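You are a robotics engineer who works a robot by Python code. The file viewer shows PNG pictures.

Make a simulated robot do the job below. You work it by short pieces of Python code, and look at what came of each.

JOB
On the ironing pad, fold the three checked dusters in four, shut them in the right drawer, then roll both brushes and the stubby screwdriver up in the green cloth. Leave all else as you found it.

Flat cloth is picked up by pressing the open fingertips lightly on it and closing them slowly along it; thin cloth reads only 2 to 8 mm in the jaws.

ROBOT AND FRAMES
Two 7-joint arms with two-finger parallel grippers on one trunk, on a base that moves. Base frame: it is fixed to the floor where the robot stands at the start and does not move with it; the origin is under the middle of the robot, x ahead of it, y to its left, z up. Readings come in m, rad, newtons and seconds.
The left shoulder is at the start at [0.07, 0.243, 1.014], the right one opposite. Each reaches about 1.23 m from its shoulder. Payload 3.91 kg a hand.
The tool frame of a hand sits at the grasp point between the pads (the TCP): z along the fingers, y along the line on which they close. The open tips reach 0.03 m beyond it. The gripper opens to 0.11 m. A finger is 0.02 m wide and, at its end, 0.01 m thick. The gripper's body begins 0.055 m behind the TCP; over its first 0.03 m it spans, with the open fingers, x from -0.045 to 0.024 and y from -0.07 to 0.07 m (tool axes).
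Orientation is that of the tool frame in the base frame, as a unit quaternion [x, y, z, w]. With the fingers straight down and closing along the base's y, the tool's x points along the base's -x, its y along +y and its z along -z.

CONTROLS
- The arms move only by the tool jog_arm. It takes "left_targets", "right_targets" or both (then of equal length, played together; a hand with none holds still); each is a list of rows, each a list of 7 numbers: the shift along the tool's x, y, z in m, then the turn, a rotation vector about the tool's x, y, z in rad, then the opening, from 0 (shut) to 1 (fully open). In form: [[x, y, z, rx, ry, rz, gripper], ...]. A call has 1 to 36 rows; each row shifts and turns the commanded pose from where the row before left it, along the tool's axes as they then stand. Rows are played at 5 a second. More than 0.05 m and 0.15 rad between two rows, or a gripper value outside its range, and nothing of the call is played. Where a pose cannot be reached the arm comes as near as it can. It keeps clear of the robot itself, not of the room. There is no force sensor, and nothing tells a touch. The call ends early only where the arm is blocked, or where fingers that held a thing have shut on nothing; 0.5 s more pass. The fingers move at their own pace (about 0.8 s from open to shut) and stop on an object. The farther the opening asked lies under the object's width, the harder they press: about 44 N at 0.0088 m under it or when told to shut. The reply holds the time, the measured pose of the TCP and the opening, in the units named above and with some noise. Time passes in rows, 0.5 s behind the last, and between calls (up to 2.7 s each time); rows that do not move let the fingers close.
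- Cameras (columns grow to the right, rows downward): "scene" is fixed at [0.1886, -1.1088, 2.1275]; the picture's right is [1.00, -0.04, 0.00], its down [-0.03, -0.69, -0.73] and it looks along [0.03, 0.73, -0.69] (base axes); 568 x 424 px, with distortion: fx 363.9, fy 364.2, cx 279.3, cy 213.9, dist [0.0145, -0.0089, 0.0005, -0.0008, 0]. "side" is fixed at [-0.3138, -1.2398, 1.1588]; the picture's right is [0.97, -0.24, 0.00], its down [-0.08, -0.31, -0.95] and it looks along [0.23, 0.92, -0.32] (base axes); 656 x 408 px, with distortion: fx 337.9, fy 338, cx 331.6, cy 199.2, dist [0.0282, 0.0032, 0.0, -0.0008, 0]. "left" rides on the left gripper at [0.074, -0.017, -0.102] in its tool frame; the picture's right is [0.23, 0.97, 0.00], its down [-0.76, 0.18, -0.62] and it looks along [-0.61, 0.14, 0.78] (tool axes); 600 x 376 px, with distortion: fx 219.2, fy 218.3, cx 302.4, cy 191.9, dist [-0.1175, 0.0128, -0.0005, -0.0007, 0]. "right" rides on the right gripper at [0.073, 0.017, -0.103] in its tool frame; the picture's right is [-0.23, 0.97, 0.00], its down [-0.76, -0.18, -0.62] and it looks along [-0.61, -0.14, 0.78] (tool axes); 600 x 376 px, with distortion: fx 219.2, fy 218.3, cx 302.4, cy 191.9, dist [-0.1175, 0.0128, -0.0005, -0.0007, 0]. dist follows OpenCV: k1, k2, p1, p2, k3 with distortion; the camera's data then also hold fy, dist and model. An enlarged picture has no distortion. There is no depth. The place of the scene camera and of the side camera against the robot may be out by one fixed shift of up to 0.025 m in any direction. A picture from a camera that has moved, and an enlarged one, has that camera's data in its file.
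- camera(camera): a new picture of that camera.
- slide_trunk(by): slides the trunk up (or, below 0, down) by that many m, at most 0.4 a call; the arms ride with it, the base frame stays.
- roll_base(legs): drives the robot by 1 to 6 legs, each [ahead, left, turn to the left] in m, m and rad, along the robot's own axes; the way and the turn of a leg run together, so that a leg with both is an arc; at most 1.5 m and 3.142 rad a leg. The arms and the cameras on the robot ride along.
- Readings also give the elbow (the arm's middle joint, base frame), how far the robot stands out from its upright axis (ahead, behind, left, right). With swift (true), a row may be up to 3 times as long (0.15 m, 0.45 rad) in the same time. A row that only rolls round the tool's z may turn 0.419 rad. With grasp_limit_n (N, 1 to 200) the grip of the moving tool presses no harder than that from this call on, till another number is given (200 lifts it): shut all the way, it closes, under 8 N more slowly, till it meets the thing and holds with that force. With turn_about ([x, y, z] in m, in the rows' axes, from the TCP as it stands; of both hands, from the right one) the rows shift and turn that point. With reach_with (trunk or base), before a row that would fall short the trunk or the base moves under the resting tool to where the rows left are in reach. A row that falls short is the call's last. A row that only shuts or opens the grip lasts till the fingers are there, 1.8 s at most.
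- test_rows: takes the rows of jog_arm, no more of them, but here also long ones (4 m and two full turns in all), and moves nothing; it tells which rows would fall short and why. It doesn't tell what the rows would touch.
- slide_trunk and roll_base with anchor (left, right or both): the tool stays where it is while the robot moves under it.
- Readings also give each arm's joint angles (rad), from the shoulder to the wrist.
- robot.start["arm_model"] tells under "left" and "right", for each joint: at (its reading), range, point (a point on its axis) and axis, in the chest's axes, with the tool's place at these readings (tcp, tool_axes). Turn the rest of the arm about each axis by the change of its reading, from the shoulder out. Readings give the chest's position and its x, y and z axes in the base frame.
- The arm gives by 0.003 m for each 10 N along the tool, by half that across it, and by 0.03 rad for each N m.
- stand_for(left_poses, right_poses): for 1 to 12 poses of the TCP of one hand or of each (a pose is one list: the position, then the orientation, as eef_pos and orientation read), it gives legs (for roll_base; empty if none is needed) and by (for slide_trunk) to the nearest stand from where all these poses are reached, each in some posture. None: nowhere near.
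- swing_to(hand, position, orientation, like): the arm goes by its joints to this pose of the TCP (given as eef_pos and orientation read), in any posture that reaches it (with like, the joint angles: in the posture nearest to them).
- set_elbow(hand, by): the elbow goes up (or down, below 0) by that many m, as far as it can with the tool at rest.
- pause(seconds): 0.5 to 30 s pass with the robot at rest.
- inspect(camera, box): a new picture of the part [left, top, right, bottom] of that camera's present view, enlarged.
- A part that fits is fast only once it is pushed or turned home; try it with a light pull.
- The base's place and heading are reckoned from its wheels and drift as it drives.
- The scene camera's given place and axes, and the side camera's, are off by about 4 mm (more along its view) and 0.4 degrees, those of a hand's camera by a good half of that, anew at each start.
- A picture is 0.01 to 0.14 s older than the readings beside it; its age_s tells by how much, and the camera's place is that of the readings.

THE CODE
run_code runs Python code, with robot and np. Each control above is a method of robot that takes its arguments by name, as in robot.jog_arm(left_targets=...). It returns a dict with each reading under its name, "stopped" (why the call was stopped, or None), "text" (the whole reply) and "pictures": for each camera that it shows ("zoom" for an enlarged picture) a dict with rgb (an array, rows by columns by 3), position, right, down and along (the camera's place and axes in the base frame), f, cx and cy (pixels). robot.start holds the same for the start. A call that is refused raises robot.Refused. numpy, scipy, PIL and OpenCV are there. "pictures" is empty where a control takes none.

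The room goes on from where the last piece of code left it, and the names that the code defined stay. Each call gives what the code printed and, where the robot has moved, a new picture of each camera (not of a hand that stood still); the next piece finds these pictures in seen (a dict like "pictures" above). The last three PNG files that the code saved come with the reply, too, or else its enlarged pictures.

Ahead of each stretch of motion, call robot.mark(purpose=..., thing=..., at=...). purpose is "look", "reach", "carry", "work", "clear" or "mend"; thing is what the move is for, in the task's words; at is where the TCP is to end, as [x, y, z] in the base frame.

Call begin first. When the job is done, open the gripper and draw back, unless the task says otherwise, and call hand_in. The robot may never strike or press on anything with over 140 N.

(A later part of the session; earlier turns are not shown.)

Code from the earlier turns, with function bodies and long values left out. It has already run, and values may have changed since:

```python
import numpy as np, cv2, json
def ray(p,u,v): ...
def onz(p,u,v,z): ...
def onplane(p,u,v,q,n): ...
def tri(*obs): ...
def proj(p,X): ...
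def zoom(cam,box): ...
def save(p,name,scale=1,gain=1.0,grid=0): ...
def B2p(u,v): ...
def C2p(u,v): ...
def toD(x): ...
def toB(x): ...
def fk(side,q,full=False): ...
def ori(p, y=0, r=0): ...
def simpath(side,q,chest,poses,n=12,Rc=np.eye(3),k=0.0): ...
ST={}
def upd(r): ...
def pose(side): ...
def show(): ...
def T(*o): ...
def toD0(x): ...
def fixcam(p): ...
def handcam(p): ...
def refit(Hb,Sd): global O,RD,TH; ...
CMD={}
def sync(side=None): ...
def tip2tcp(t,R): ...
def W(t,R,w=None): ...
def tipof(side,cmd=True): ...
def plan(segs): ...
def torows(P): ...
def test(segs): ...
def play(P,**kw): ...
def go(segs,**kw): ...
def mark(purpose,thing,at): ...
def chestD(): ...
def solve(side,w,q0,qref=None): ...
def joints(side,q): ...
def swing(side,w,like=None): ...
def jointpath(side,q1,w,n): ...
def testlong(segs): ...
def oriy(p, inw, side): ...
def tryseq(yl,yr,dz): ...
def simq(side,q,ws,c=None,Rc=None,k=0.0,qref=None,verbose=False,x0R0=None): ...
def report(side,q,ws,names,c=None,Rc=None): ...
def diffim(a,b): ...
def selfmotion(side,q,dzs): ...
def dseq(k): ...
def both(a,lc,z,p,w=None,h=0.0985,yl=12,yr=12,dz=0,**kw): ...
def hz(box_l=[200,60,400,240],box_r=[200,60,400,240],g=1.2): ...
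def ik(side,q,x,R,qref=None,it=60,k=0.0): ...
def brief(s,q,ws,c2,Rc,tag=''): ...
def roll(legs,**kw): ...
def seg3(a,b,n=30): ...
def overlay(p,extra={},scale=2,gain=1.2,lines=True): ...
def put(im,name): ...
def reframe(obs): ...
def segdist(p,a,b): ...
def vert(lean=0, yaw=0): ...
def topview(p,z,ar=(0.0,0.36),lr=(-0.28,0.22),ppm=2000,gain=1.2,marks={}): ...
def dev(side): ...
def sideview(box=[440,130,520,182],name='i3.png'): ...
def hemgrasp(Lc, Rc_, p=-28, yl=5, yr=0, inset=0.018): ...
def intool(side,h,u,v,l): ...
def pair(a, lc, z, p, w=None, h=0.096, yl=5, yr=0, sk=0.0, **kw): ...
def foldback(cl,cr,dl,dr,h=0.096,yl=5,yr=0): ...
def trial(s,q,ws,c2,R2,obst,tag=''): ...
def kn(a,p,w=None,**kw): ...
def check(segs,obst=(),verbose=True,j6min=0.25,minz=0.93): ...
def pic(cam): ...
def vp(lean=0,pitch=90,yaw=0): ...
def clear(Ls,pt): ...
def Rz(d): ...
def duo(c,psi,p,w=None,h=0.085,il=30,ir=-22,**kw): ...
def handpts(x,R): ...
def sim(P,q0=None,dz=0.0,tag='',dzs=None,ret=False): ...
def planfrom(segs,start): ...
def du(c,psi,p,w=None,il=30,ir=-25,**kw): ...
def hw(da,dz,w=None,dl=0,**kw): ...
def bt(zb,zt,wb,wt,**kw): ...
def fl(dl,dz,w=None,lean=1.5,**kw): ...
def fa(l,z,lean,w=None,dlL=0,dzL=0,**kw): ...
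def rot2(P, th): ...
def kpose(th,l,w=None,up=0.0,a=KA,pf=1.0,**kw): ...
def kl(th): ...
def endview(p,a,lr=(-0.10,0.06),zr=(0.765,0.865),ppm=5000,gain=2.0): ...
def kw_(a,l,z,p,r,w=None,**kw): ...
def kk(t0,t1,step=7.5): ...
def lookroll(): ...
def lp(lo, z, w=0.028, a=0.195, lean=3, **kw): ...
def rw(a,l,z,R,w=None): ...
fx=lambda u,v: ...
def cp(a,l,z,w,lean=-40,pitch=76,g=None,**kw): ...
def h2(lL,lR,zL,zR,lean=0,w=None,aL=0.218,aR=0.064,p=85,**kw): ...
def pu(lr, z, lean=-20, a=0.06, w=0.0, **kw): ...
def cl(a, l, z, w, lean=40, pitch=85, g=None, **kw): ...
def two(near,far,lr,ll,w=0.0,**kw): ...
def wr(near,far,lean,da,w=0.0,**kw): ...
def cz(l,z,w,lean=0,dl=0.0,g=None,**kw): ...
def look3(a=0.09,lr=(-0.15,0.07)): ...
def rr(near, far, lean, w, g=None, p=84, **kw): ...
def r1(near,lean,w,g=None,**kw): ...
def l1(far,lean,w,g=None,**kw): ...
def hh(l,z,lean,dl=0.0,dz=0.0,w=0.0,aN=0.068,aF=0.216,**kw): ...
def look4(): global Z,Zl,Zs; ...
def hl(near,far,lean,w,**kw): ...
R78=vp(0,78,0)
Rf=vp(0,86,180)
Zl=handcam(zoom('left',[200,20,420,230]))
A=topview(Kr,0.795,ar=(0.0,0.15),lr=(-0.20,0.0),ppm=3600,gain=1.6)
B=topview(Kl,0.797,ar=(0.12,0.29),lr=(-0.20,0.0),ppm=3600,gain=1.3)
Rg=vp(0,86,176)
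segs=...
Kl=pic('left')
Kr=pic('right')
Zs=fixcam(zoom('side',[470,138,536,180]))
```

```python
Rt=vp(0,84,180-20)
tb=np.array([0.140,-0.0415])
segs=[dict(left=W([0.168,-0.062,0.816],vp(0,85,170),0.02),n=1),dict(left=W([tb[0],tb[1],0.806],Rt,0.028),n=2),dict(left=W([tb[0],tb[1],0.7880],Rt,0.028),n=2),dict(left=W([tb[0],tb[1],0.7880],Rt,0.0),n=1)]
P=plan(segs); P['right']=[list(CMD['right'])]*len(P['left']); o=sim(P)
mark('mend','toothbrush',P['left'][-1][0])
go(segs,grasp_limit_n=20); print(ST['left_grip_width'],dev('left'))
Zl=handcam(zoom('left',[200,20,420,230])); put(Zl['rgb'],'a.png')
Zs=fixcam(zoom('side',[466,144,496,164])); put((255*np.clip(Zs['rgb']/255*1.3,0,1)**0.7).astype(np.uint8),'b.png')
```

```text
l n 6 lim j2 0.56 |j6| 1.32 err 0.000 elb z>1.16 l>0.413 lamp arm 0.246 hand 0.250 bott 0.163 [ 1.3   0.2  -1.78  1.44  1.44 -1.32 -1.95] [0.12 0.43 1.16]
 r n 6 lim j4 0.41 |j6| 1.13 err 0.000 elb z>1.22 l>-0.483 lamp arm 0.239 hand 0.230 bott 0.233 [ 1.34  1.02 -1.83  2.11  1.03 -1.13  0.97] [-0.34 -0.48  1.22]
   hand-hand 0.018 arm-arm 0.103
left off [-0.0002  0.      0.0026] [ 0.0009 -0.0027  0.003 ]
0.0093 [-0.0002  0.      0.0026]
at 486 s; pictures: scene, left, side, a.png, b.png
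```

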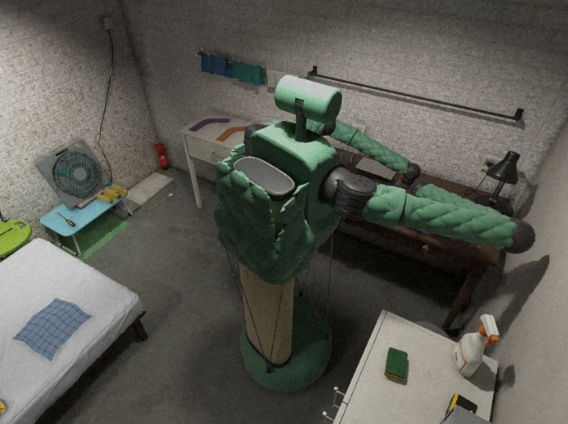

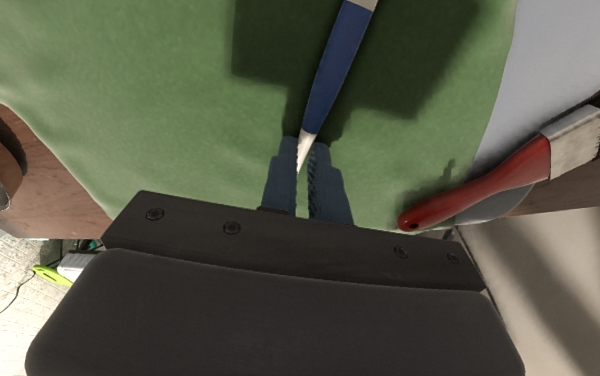

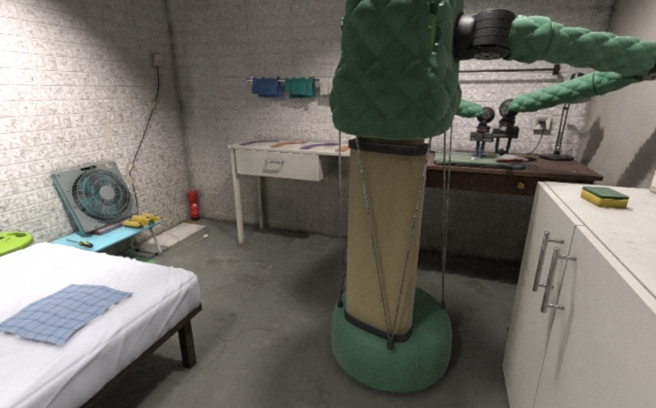

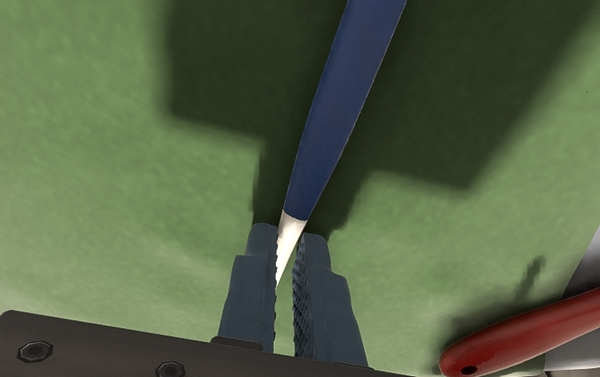

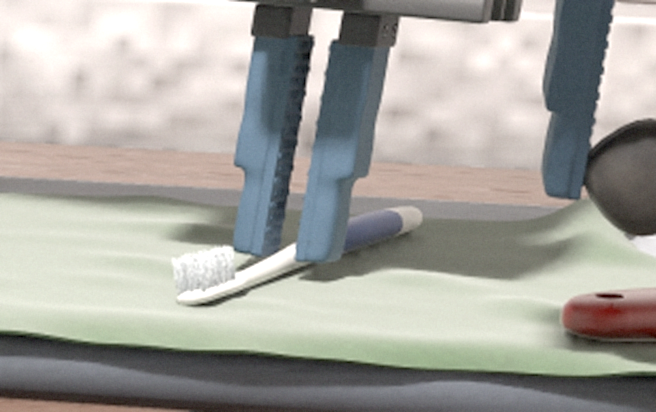

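```python
R0_=vp(0,84,180)
segs=[dict(left=W([0.142,-0.038,0.815],Rt,0.0),n=2),dict(left=W([0.20,0.05,0.83],vp(0,84,172),0.0),right=W([0.05,-0.11,0.832],R78,0.0),n=2),
      dict(left=W([0.215,0.11,0.83],R0_,0.0),right=W([0.083,-0.073,0.812],vp(-10,78,0),0.0),n=2),dict(right=W([0.085,-0.0725,0.7995],vp(-13,78,0),0.0),n=2)]
P=plan(segs); o=sim(P)
mark('carry','stubby screwdriver',P['right'][-1][0])
go(segs); print(ST['left_grip_width'],dev('right'),dev('left'))
Zs=fixcam(zoom('side',[466,144,496,164])); put((255*np.clip(Zs['rgb']/255*1.3,0,1)**0.7).astype(np.uint8),'b.png')
Kr=pic('right'); put(topview(Kr,0.793,ar=(0.0,0.22),lr=(-0.32,0.0),ppm=2600,gain=1.6),'a.png')
```

```text
l n 9 lim j2 0.61 |j6| 1.32 err 0.000 elb z>1.16 l>0.430 lamp arm 0.267 hand 0.268 bott 0.150 [ 1.34  0.48 -1.74  1.59  1.46 -1.32 -1.76] [0.13 0.58 1.19]
 r n 9 lim j4 0.41 |j6| 1.12 err 0.000 elb z>1.19 l>-0.482 lamp arm 0.234 hand 0.230 bott 0.233 [ 1.33  0.75 -1.88  1.98  0.9  -1.33  1.13] [-0.22 -0.41  1.19]
   hand-hand 0.019 arm-arm 0.106
STOPPED: stopped in row 2 (left hand): the held thing left the tool; the commanded pose is now the measured one
time: 486.7
left_eef_pos: [0.8923, 0.3317, 0.8455]
left_orientation: [0.95, 0.309, -0.05, 0.016]
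left_grip_width: 0.0
left_joint angles: [1.332, 0.22, -1.758, 1.496, 1.442, -1.351, -1.925]
left_elbow: [0.483, 0.585, 1.174]
right_eef_pos: [0.9001, 0.1736, 0.8694]
right_orientation: [-0.467, 0.878, 0.044, 0.093]
right_grip_width: 0.0355
right_joint angles: [1.346, 1.023, -1.831, 2.128, 1.019, -1.145, 0.986]
right_elbow: [0.983, -0.32, 1.229]
left joints allow a turn about the tool's z of: [1.047, -5.236]
right joints allow a turn about the tool's z of: [2.094, -4.189]
trunk travel left (down, up): [-0.753, 0.187]
robot x, y, heading: [0.2515, -0.0448, 0.714]
stands out: [0.84, 0.27, 0.4, 0.78]
chest position: [0.2642, -0.0412, 1.307]
chest axes: [[0.7547, 0.656, -0.0098], [-0.656, 0.7547, 0.003], [0.0094, 0.0041, 0.9999]]
stopped in row 2 (left hand): the held thing left the tool; the commanded pose is now the measured one
left off [-0.0733 -0.1487 -0.0143] [ 0.0005  0.0002 -0.346 ]
right off [-0.0604 -0.068   0.0413] [0.2173 0.0037 0.0014]
time: 486.7
left_eef_pos: [0.8923, 0.3317, 0.8455]
left_orientation: [0.95, 0.309, -0.05, 0.016]
left_grip_width: 0.0
left_joint angles: [1.332, 0.22, -1.758, 1.496, 1.442, -1.351, -1.925]
left_elbow: [0.483, 0.585, 1.174]
right_eef_pos: [0.9001, 0.1736, 0.8694]
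right_orientation: [-0.467, 0.878, 0.044, 0.093]
right_grip_width: 0.0355
right_joint angles: [1.346, 1.023, -1.831, 2.128, 1.019, -1.145, 0.986]
right_elbow: [0.983, -0.32, 1.229]
left joints allow a turn about the tool's z of: [1.047, -5.236]
right joints allow a turn about the tool's z of: [2.094, -4.189]
trunk travel left (down, up): [-0.753, 0.187]
robot x, y, heading: [0.2515, -0.0448, 0.714]
stands out: [0.84, 0.27, 0.4, 0.78]
chest position: [0.2642, -0.0412, 1.307]
chest axes: [[0.7547, 0.656, -0.0098], [-0.656, 0.7547, 0.003], [0.0094, 0.0041, 0.9999]]
stopped in row 2 (left hand): the held thing left the tool; the commanded pose is now the measured one
Traceback (most recent call last):
  File "code252", line 6, in <module>
    go(segs); print(ST['left_grip_width'],dev('right'),dev('left'))
    ~~^^^^^^
  File "code15", line 54, in go
    def go(segs,**kw): return play(plan(segs),**kw)
                              ~~~~^^^^^^^^^^^^^^^^^
  File "code15", line 52, in play
    print(r['text']); raise RuntimeError('move fell short')
                      ^^^^^^^^^^^^^^^^^^^^^^^^^^^^^^^^^^^^^
RuntimeError: move fell short
at 487 s; pictures: scene, left, side
```

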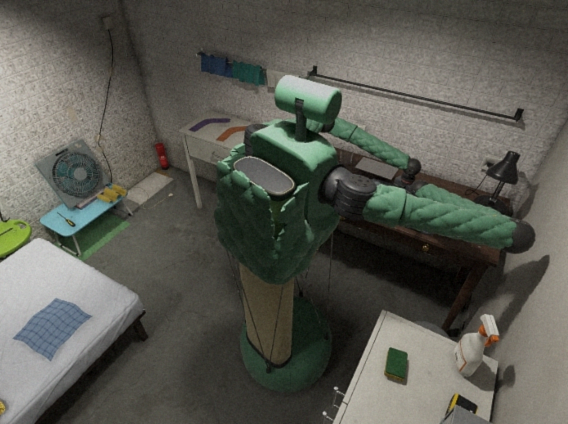

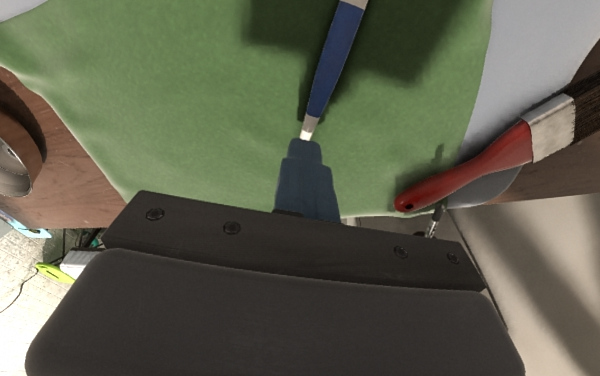

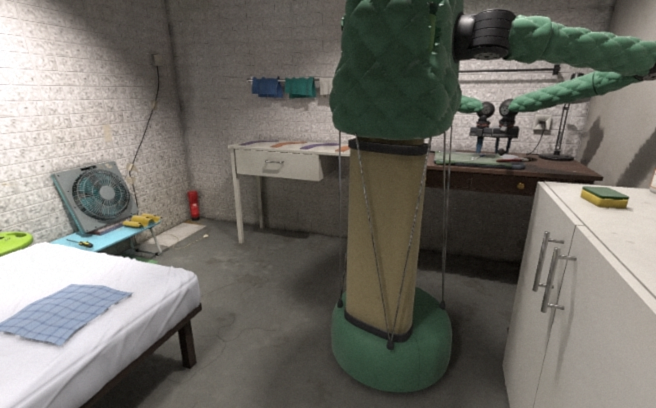

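```python
sync(); CMD['left'][2]=0.0; CMD['right'][2]=0.0
Kl=pic('left'); put(topview(Kl,0.792,ar=(0.08,0.24),lr=(-0.12,0.02),ppm=4000,gain=1.3),'a.png')
Rt=vp(0,88,160)
segs=[dict(left=W([0.172,-0.055,0.806],Rt,0.03),n=3)]
mark('mend','toothbrush',plan(segs)['left'][-1][0])
go(segs); print(dev('left'),dev('right'))
Kl=pic('left'); x,R=pose('left'); t=x+0.03*R[:,2]
put(topview(Kl,0.792,ar=(0.12,0.27),lr=(-0.12,0.02),ppm=4000,gain=1.3,marks={'t':t,'l':t+0.015*R[:,1],'r':t-0.015*R[:,1]}),'b.png')
```

```text
[ 0.0007 -0.     -0.0003] [ 0.0002 -0.0001 -0.0003]
at 488 s; pictures: scene, left, side, a.png, b.png
```

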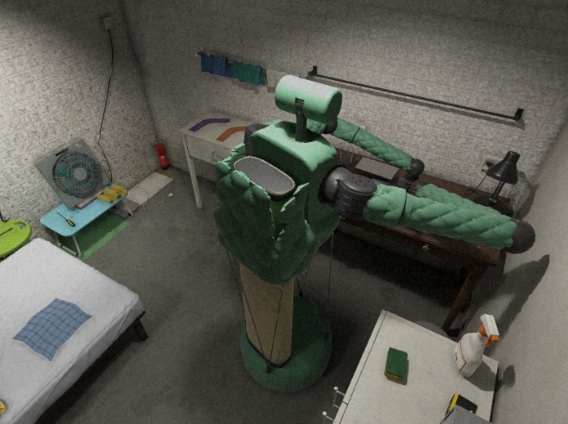

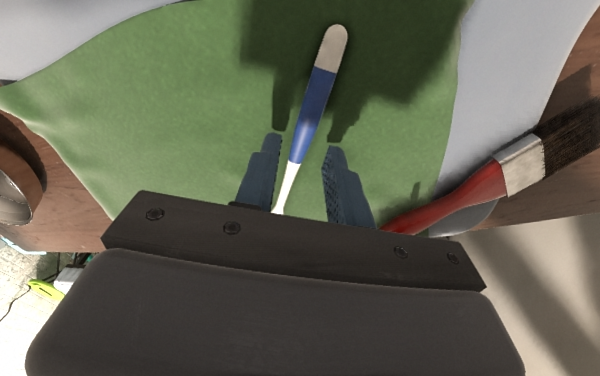

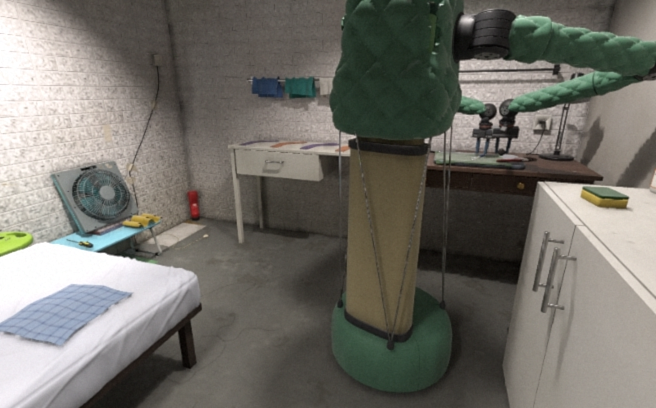

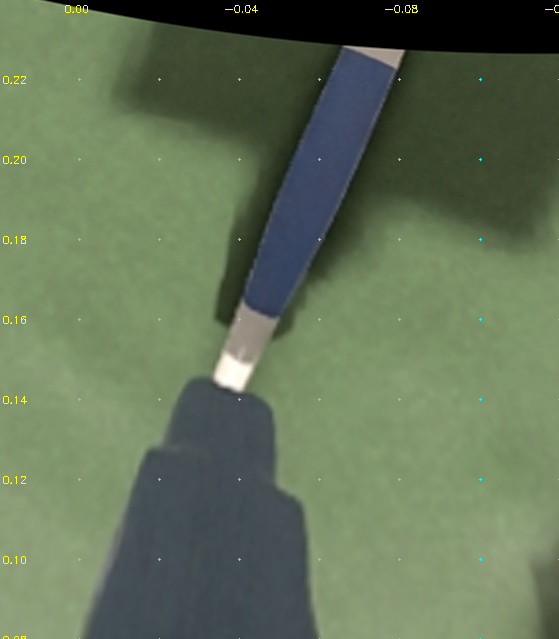

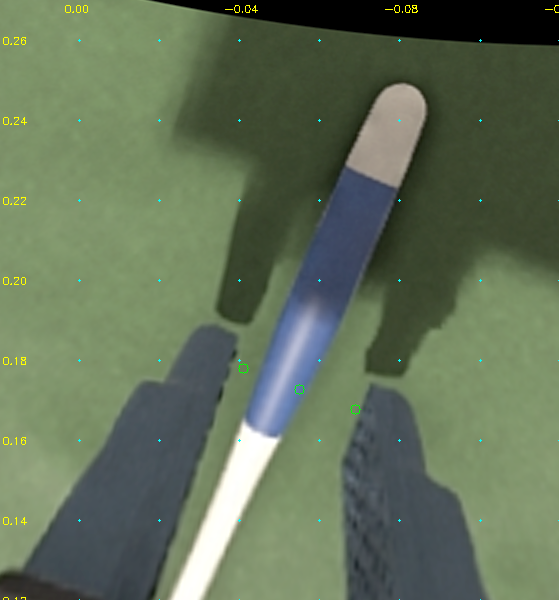

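```python
DZL=DZR=0.0003
Rt=vp(0,88,157.5)
segs=[dict(left=W([0.177,-0.053,0.7862],Rt,0.028),n=3),dict(left=W([0.177,-0.053,0.7862],Rt,0.0),n=1)]
go(segs,grasp_limit_n=15); print(ST['left_grip_width'],dev('left'))
assert 0.010<ST['left_grip_width']<0.018
go([dict(left=W([0.177,-0.052,0.806],Rt,0.0),n=3)]); print(ST['left_grip_width'],dev('left'))
Zs=fixcam(zoom('side',[466,144,496,164])); put((255*np.clip(Zs['rgb']/255*1.3,0,1)**0.7).astype(np.uint8),'b.png')
```

```text
0.0136 [ 0.0004  0.0003 -0.0003]
0.0136 [ 0.0004 -0.0002  0.    ]
at 491 s; pictures: scene, left, side, b.png
```

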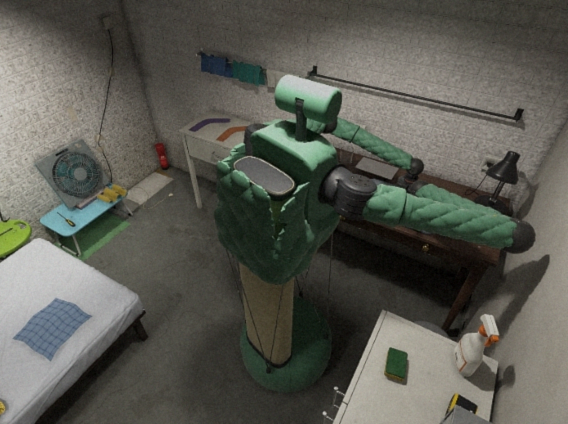

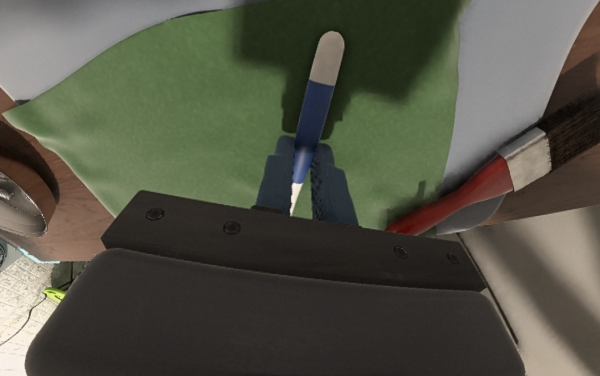

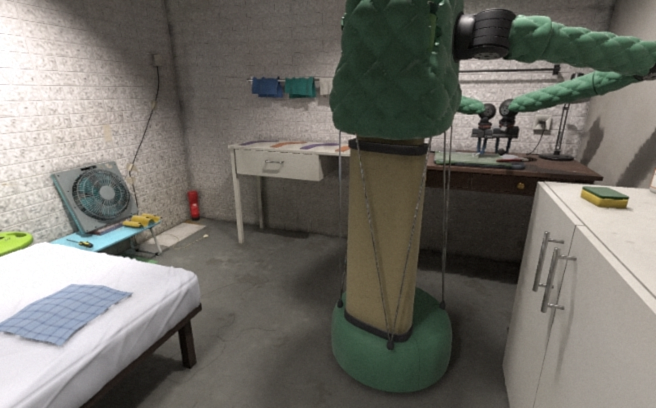

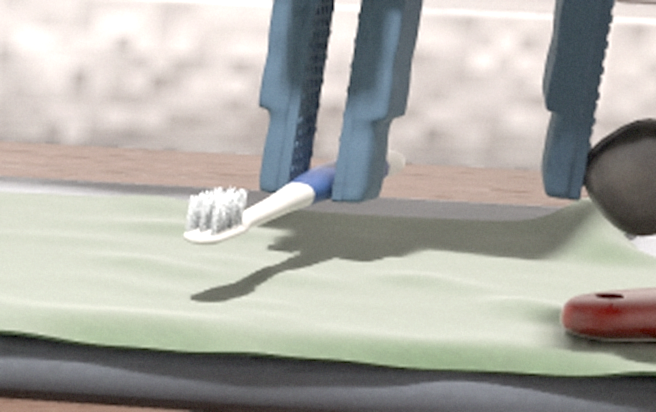

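```python
R0_=vp(0,88,182)
segs=[dict(left=W([0.195,0.03,0.822],vp(0,88,170),0.0),right=W([0.04,-0.122,0.834],R78,0.0),n=3),
      dict(left=W([0.215,0.11,0.825],R0_,0.0),right=W([0.083,-0.073,0.812],vp(-10,78,0),0.0),n=3),dict(right=W([0.085,-0.0725,0.7995],vp(-13,78,0),0.0),n=2)]
P=plan(segs); o=sim(P)
mark('carry','stubby screwdriver',P['right'][-1][0])
go(segs); print(ST['left_grip_width'],dev('right'),dev('left'))
Zs=fixcam(zoom('side',[466,144,496,164])); put((255*np.clip(Zs['rgb']/255*1.3,0,1)**0.7).astype(np.uint8),'b.png')
Kr=pic('right'); put(topview(Kr,0.793,ar=(0.0,0.22),lr=(-0.32,0.0),ppm=2600,gain=1.6),'a.png')
```

```text
l n 8 lim j2 0.64 |j6| 1.30 err 0.000 elb z>1.17 l>0.448 lamp arm 0.284 hand 0.284 bott 0.151 [ 1.34  0.48 -1.75  1.62  1.38 -1.3  -1.67] [0.13 0.58 1.19]
 r n 8 lim j4 0.42 |j6| 1.13 err 0.000 elb z>1.19 l>-0.479 lamp arm 0.234 hand 0.231 bott 0.241 [ 1.32  0.75 -1.88  1.98  0.89 -1.33  1.13] [-0.22 -0.41  1.19]
   hand-hand 0.050 arm-arm 0.130
0.0136 [-0.0001 -0.0004  0.0001] [-0.0001 -0.0002  0.0002]
at 493 s; pictures: scene, right, left, side, b.png, a.png
```

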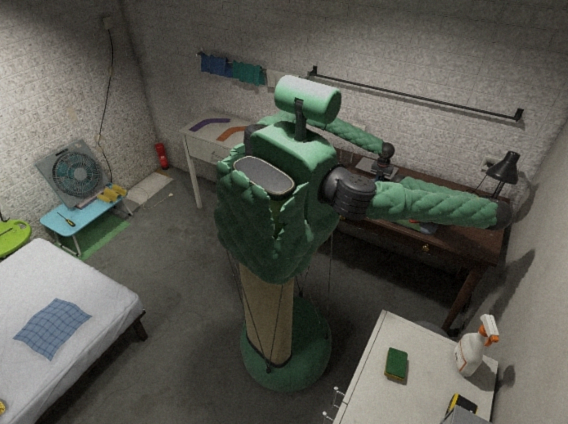

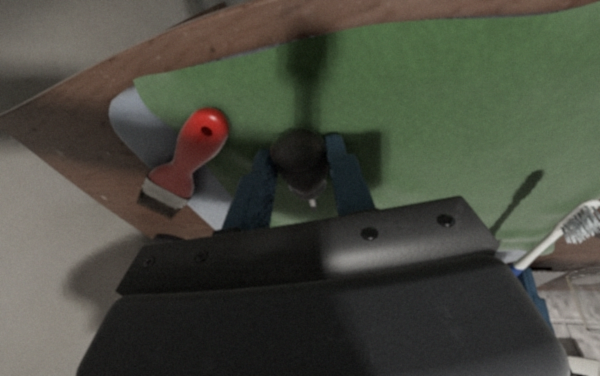

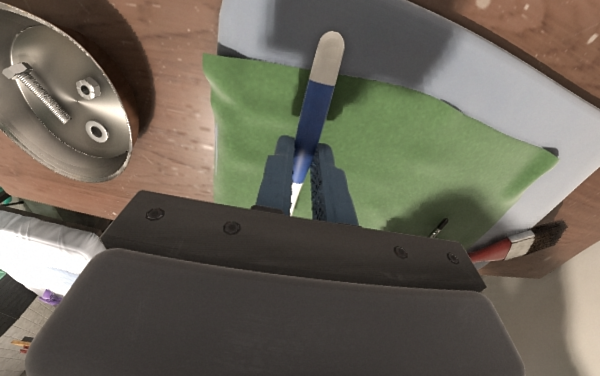

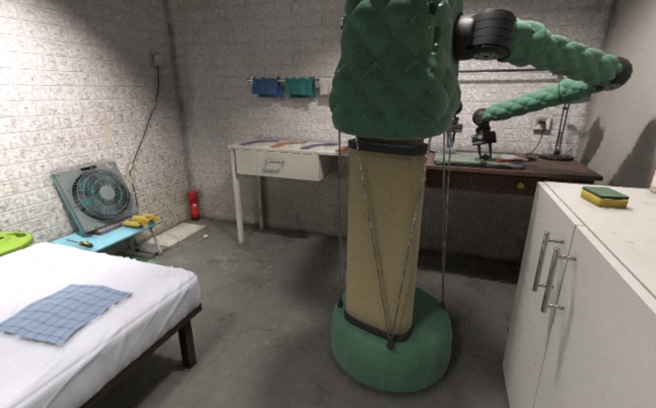

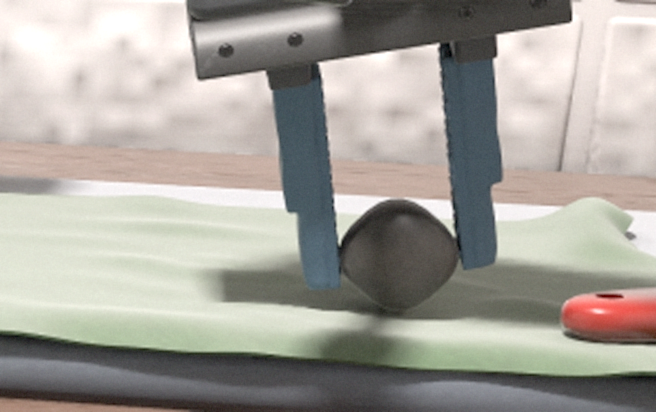

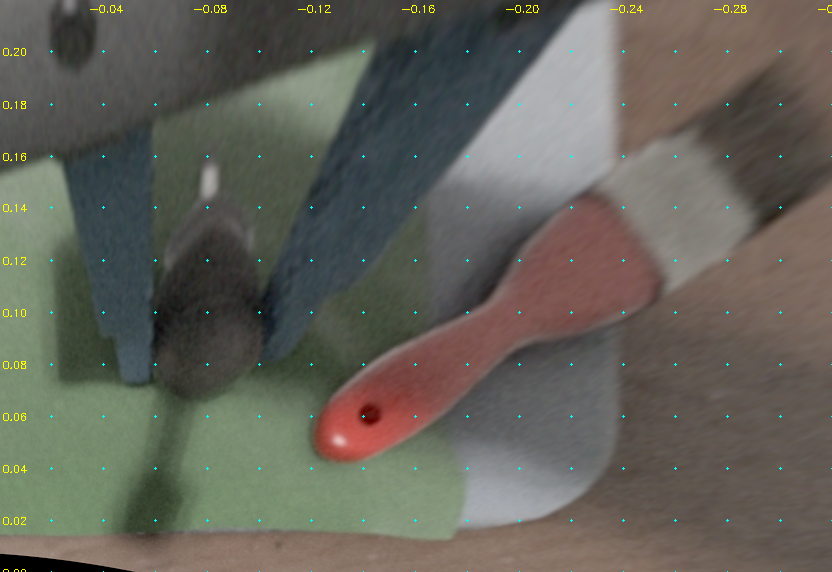

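```python
Rs13=vp(-13,78,0); Rb=vp(0,86,-56)
segs=[dict(right=W([0.085,-0.0725,0.7975],Rs13,0.0),n=1),dict(right=W([0.085,-0.0715,0.798],Rs13,0.056),n=3),dict(right=W([0.082,-0.068,0.832],vp(-9,79,-3),0.058),n=2),dict(right=W([0.140,-0.244,0.828],Rb,0.07))]
P=plan(segs); P['left']=[list(CMD['left'])]*len(P['right']); o=sim(P)
o=sim(plan(segs+[dict(right=W([0.140,-0.244,0.787],Rb,0.07)),dict(right=W([0.14,-0.24,0.83],Rb,0.0)),dict(right=W([0.186,-0.033,0.83],vp(0,86,1),0.0),left=W([0.215,0.13,0.825],R0_,0.0)),dict(right=W([0.186,-0.033,0.787],vp(0,86,1),0.0))]))
```

```text
r n 13 lim j4 0.50 |j6| 1.27 err 0.000 elb z>1.19 l>-0.456 lamp arm 0.089 hand 0.099 bott 0.272 [ 1.28  0.91 -1.67  1.7   1.27 -1.27  1.57] [-0.29 -0.46  1.2 ]
 l n 13 lim j6 0.71 |j6| 1.30 err 0.000 elb z>1.19 l>0.580 lamp arm 0.419 hand 0.411 bott 0.150 [ 1.34  0.48 -1.76  1.62  1.38 -1.3  -1.67] [0.13 0.58 1.19]
   hand-hand 0.066 arm-arm 0.129
 l n 26 lim j6 0.71 |j6| 1.29 err 0.000 elb z>1.19 l>0.580 lamp arm 0.419 hand 0.411 bott 0.145 [ 1.35  0.52 -1.76  1.65  1.38 -1.29 -1.68] [0.12 0.6  1.19]
 r n 26 lim j4 0.50 |j6| 1.21 err 0.000 elb z>1.17 l>-0.456 lamp arm 0.089 hand 0.099 bott 0.272 [ 1.29  0.62 -1.75  1.67  1.24 -1.21  0.85] [-0.17 -0.37  1.17]
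   hand-hand 0.022 arm-arm 0.072
at 493 s; pictures: none, as the robot has not moved
```

```python
mark('mend','paintbrush',P['right'][-1][0])
go(segs); print(dev('right'))
Kr=pic('right'); x,R=pose('right'); t=x+0.03*R[:,2]
put(topview(Kr,0.798,ar=(0.02,0.22),lr=(-0.32,-0.02),ppm=2800,gain=1.6,marks={'t':t,'l':t+0.035*R[:,1],'r':t-0.035*R[:,1]}),'a.png')
Zs=fixcam(zoom('side',[470,138,536,180])); put((255*np.clip(Zs['rgb']/255*1.3,0,1)**0.7).astype(np.uint8),'b.png')
```

```text
[ 0.0001 -0.0002  0.0008]
at 496 s; pictures: scene, right, side, a.png, b.png
```

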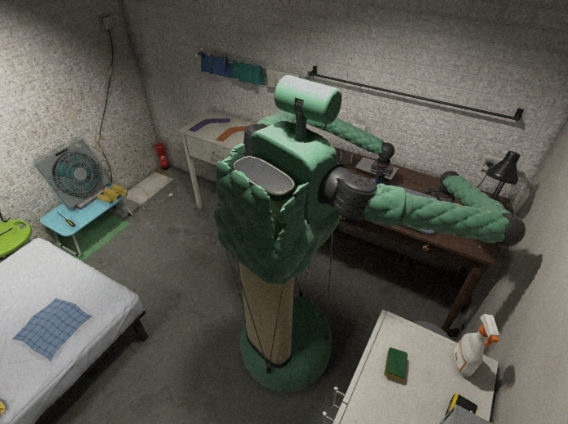

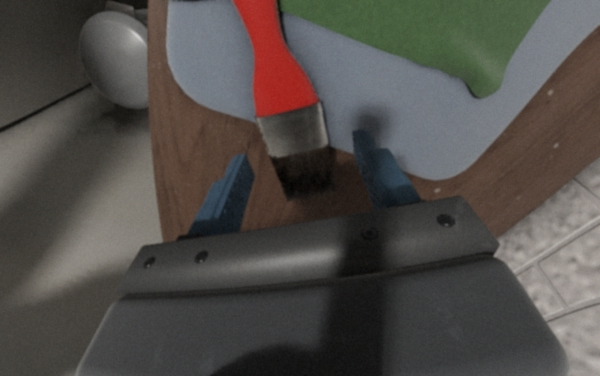

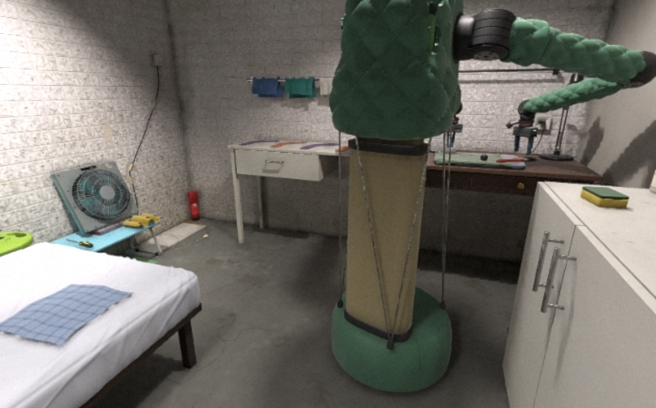

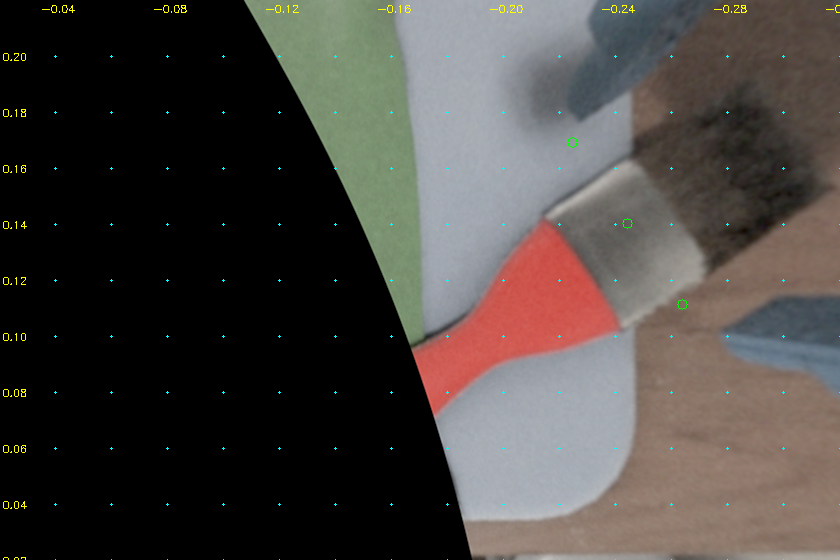

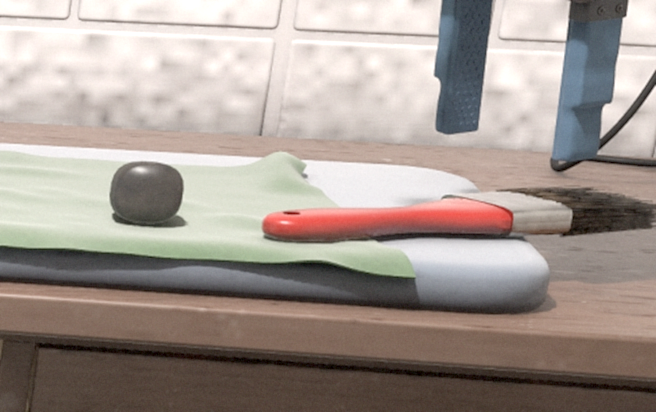

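```python
Rb=vp(0,87,-57.5)
segs=[dict(right=W([0.1375,-0.246,0.7858],Rb,0.068),n=3),dict(right=W([0.1375,-0.246,0.7858],Rb,0.0),n=1)]
go(segs,grasp_limit_n=25); print(ST['right_grip_width'],dev('right'))
assert 0.043<ST['right_grip_width']<0.055
Rb2=vp(0,87,1)
segs=[dict(right=W([0.139,-0.243,0.83],Rb,0.0),n=3),dict(right=W([0.175,-0.12,0.842],vp(0,87,-22),0.0),left=W([0.215,0.15,0.828],R0_,0.0),n=5),dict(right=W([0.184,-0.028,0.832],Rb2,0.0),n=4),dict(right=W([0.184,-0.027,0.815],Rb2,0.0),n=1)]
P=plan(segs); o=sim(P)
mark('carry','paintbrush',P['right'][-1][0])
go(segs); print(ST['right_grip_width'],dev('right'))
Kr=pic('right'); put(topview(Kr,0.80,ar=(0.06,0.30),lr=(-0.20,0.04),ppm=2800,gain=1.6),'a.png')
Zs=fixcam(zoom('side',[462,142,498,166])); put((255*np.clip(Zs['rgb']/255*1.3,0,1)**0.7).astype(np.uint8),'b.png')
Kl=pic('left'); put(topview(Kl,0.79,ar=(0.06,0.30),lr=(-0.20,0.04),ppm=2800,gain=1.4),'c.png')
```

```text
0.0507 [0.0003 0.0001 0.    ]
 l n 13 lim j6 0.71 |j6| 1.29 err 0.000 elb z>1.19 l>0.580 lamp arm 0.419 hand 0.411 bott 0.142 [ 1.35  0.55 -1.76  1.68  1.38 -1.29 -1.68] [0.12 0.62 1.2 ]
 r n 13 lim j6 0.72 |j6| 1.24 err 0.000 elb z>1.18 l>-0.457 lamp arm 0.087 hand 0.096 bott 0.272 [ 1.31  0.63 -1.74  1.7   1.27 -1.26  0.86] [-0.16 -0.37  1.18]
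   hand-hand 0.036 arm-arm 0.085
0.0507 [0.0006 0.0003 0.0001]
at 502 s; pictures: scene, right, left, side, a.png, b.png, c.png
```

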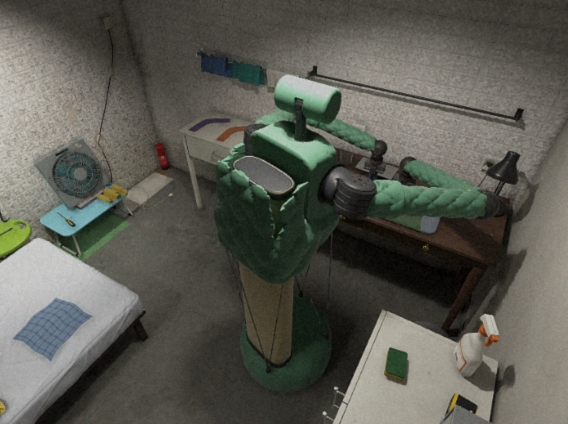

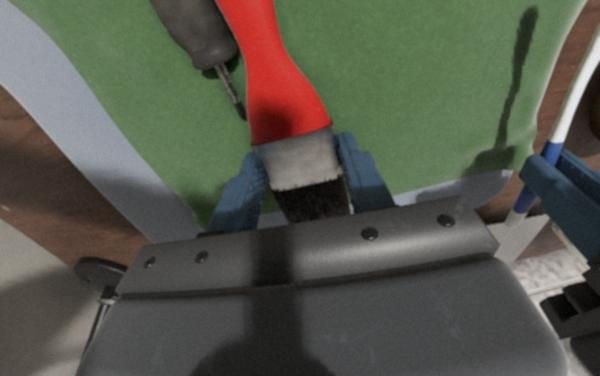

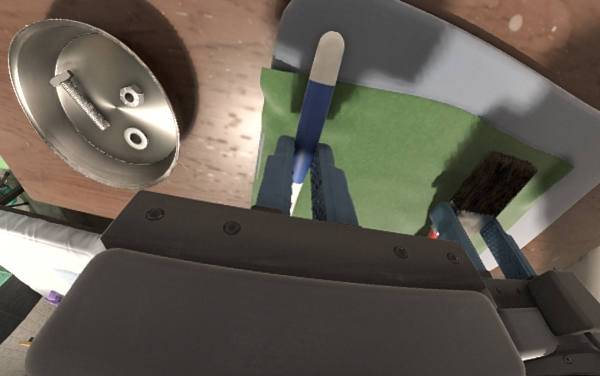

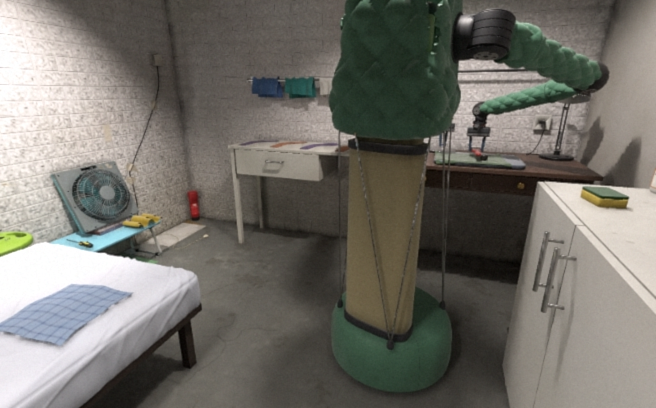

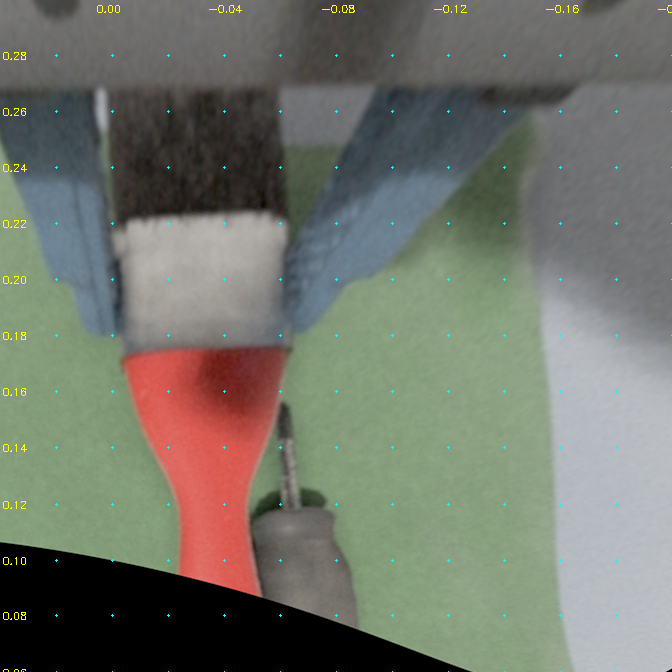

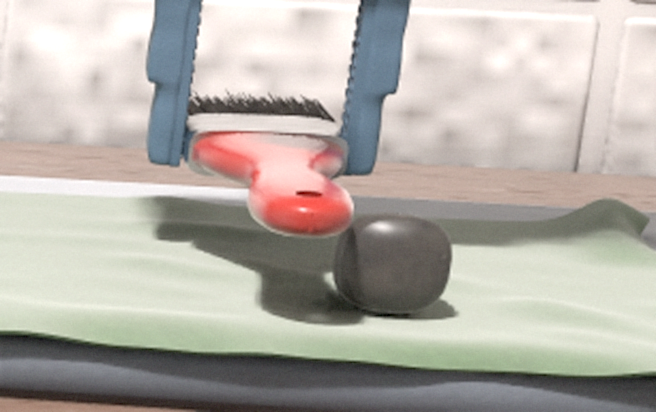

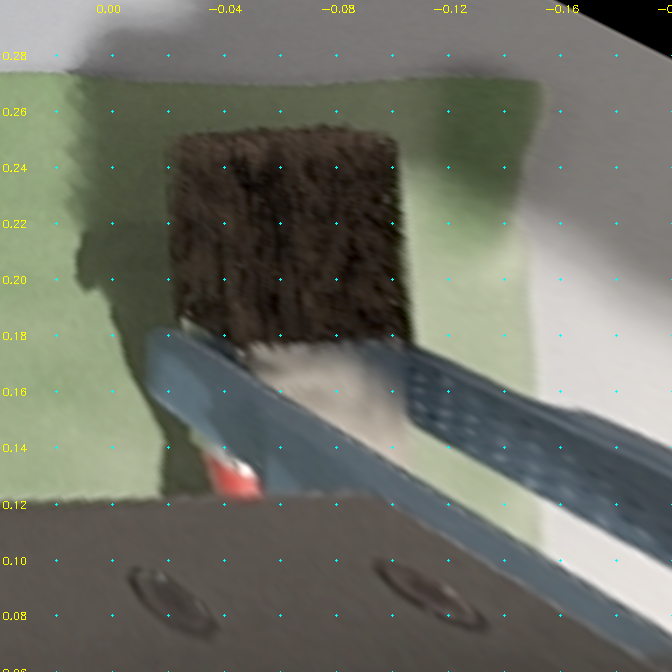

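```python
Rb2=vp(0,87,-0.5)
go([dict(right=W([0.184,-0.0255,0.800],Rb2,0.0),n=2),dict(right=W([0.184,-0.027,0.7875],Rb2,0.0),n=2)]); print(dev('right'))
segs=[dict(right=W([0.184,-0.027,0.7878],Rb2,0.064),n=3),dict(right=W([0.180,-0.027,0.83],Rb2,0.06),n=2),dict(right=W([0.10,-0.10,0.845],vp(0,86,2),0.045),left=W([0.20,0.10,0.832],R0_,0.0),n=3),
      dict(right=W([0.055,-0.160,0.815],vp(1.5,86,4),0.036),left=W([0.175,-0.025,0.826],R0_,0.0),n=4)]
P=plan(segs); o=sim(P)
mark('carry','toothbrush',P['left'][-1][0])
go(segs); print(dev('right'),dev('left'),ST['left_grip_width'])
Kl=pic('left'); put(topview(Kl,0.802,ar=(0.10,0.29),lr=(-0.18,0.04),ppm=3200,gain=1.4),'c.png')
Zs=fixcam(zoom('side',[462,142,498,166])); put((255*np.clip(Zs['rgb']/255*1.3,0,1)**0.7).astype(np.uint8),'b.png')
Kr=pic('right'); put(topview(Kr,0.787,ar=(-0.01,0.17),lr=(-0.22,0.02),ppm=3000,gain=1.6),'a.png')
```

```text
[ 0.0005  0.0004 -0.0003]
 l n 12 lim j2 0.65 |j6| 1.30 err 0.000 elb z>1.17 l>0.457 lamp arm 0.285 hand 0.285 bott 0.141 [ 1.33  0.25 -1.74  1.48  1.38 -1.33 -1.58] [0.13 0.46 1.17]
 r n 12 lim j4 0.57 |j6| 1.17 err 0.000 elb z>1.17 l>-0.470 lamp arm 0.180 hand 0.197 bott 0.249 [ 1.3   0.97 -1.77  1.94  1.23 -1.17  0.72] [-0.32 -0.47  1.21]
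   hand-hand 0.035 arm-arm 0.085
[-0.0001  0.0001  0.0001] [-0.0002 -0.0006 -0.0003] 0.0136
at 507 s; pictures: scene, right, left, side, c.png, b.png, a.png
```

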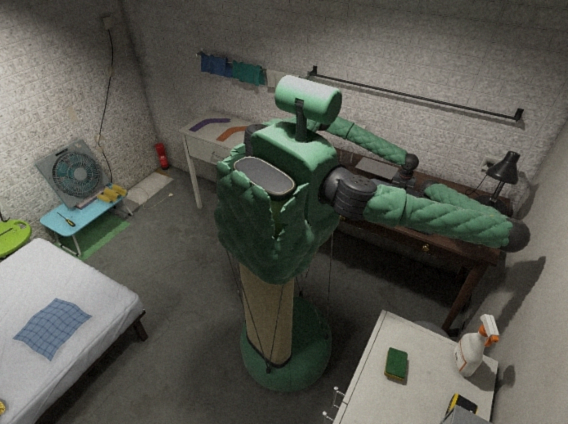

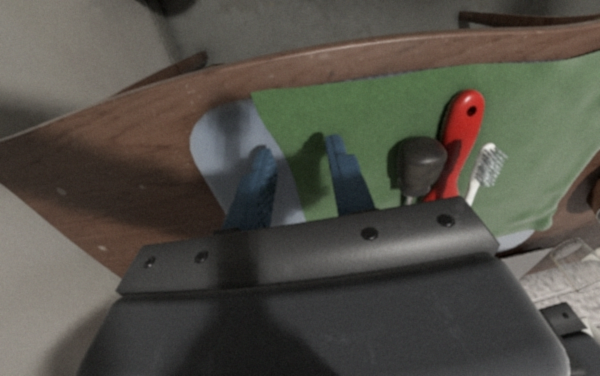

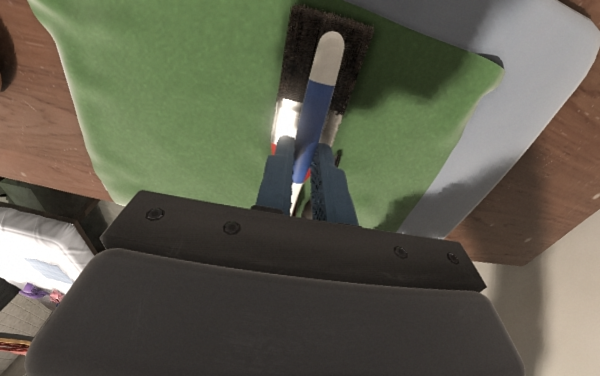

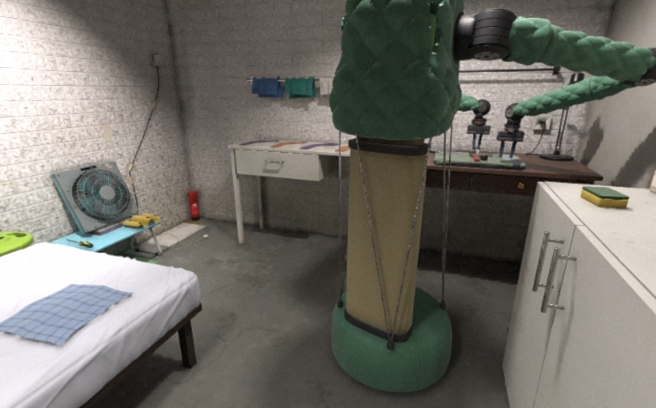

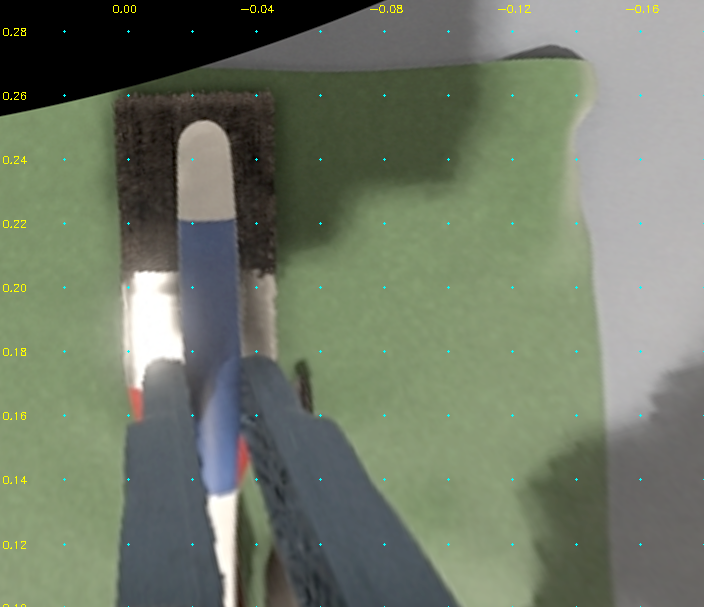

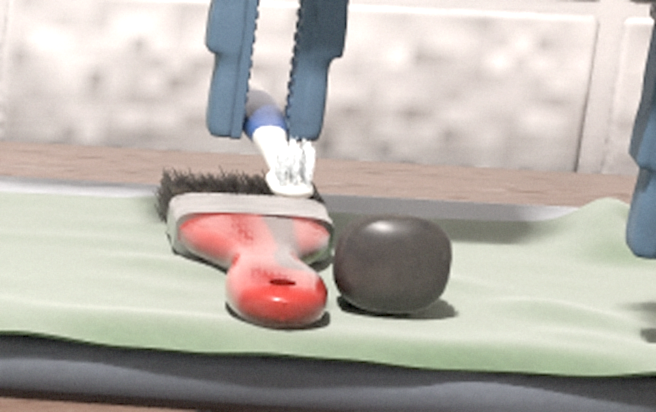

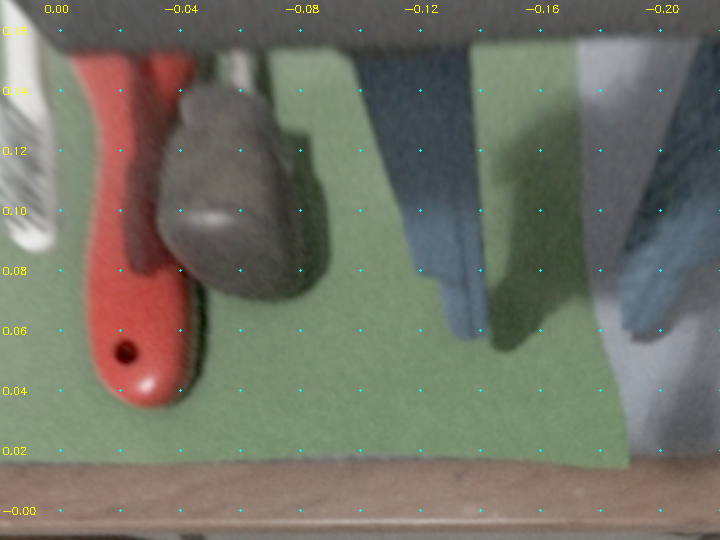

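```python
go([dict(left=W([0.175,-0.0265,0.812],R0_,0.0),n=1),dict(left=W([0.175,-0.0265,0.8042],R0_,0.0),n=3)]); print(dev('left'),ST['left_grip_width'])
segs=[dict(left=W([0.175,-0.0265,0.8046],R0_,0.028),n=3),dict(left=W([0.182,-0.028,0.836],R0_,0.032),n=2),dict(left=W([0.215,-0.10,0.838],vp(-1,87,183),0.036),n=2),dict(left=W([0.222,-0.146,0.815],vp(-1.5,86,184),0.036),n=2)]
P=plan(segs); P['right']=[list(CMD['right'])]*len(P['left']); o=sim(P)
mark('reach','green cloth',P['left'][-1][0])
go(segs); print(dev('left'))
Kl=pic('left'); put(topview(Kl,0.786,ar=(0.12,0.30),lr=(-0.22,0.04),ppm=3000,gain=1.4),'c.png')
Zs=fixcam(zoom('side',[462,142,510,172])); put((255*np.clip(Zs['rgb']/255*1.3,0,1)**0.7).astype(np.uint8),'b.png')
Kr=pic('right'); put(topview(Kr,0.785,ar=(-0.01,0.17),lr=(-0.22,0.04),ppm=3000,gain=1.6),'a.png')
```

```text
[ 0.0001 -0.0002 -0.0006] 0.0136
 l n 9 lim j2 0.38 |j6| 1.31 err 0.000 elb z>1.16 l>0.313 lamp arm 0.166 hand 0.170 bott 0.159 [ 1.3  -0.02 -1.7   1.03  1.47 -1.37 -1.74] [0.1  0.31 1.16]
 r n 9 lim j4 0.57 |j6| 1.17 err 0.000 elb z>1.21 l>-0.472 lamp arm 0.185 hand 0.197 bott 0.248 [ 1.3   0.97 -1.77  1.94  1.23 -1.17  0.72] [-0.32 -0.47  1.21]
   hand-hand 0.034 arm-arm 0.096
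[ 0.0002 -0.0002 -0.0005]
at 510 s; pictures: scene, left, side, c.png, b.png, a.png
```

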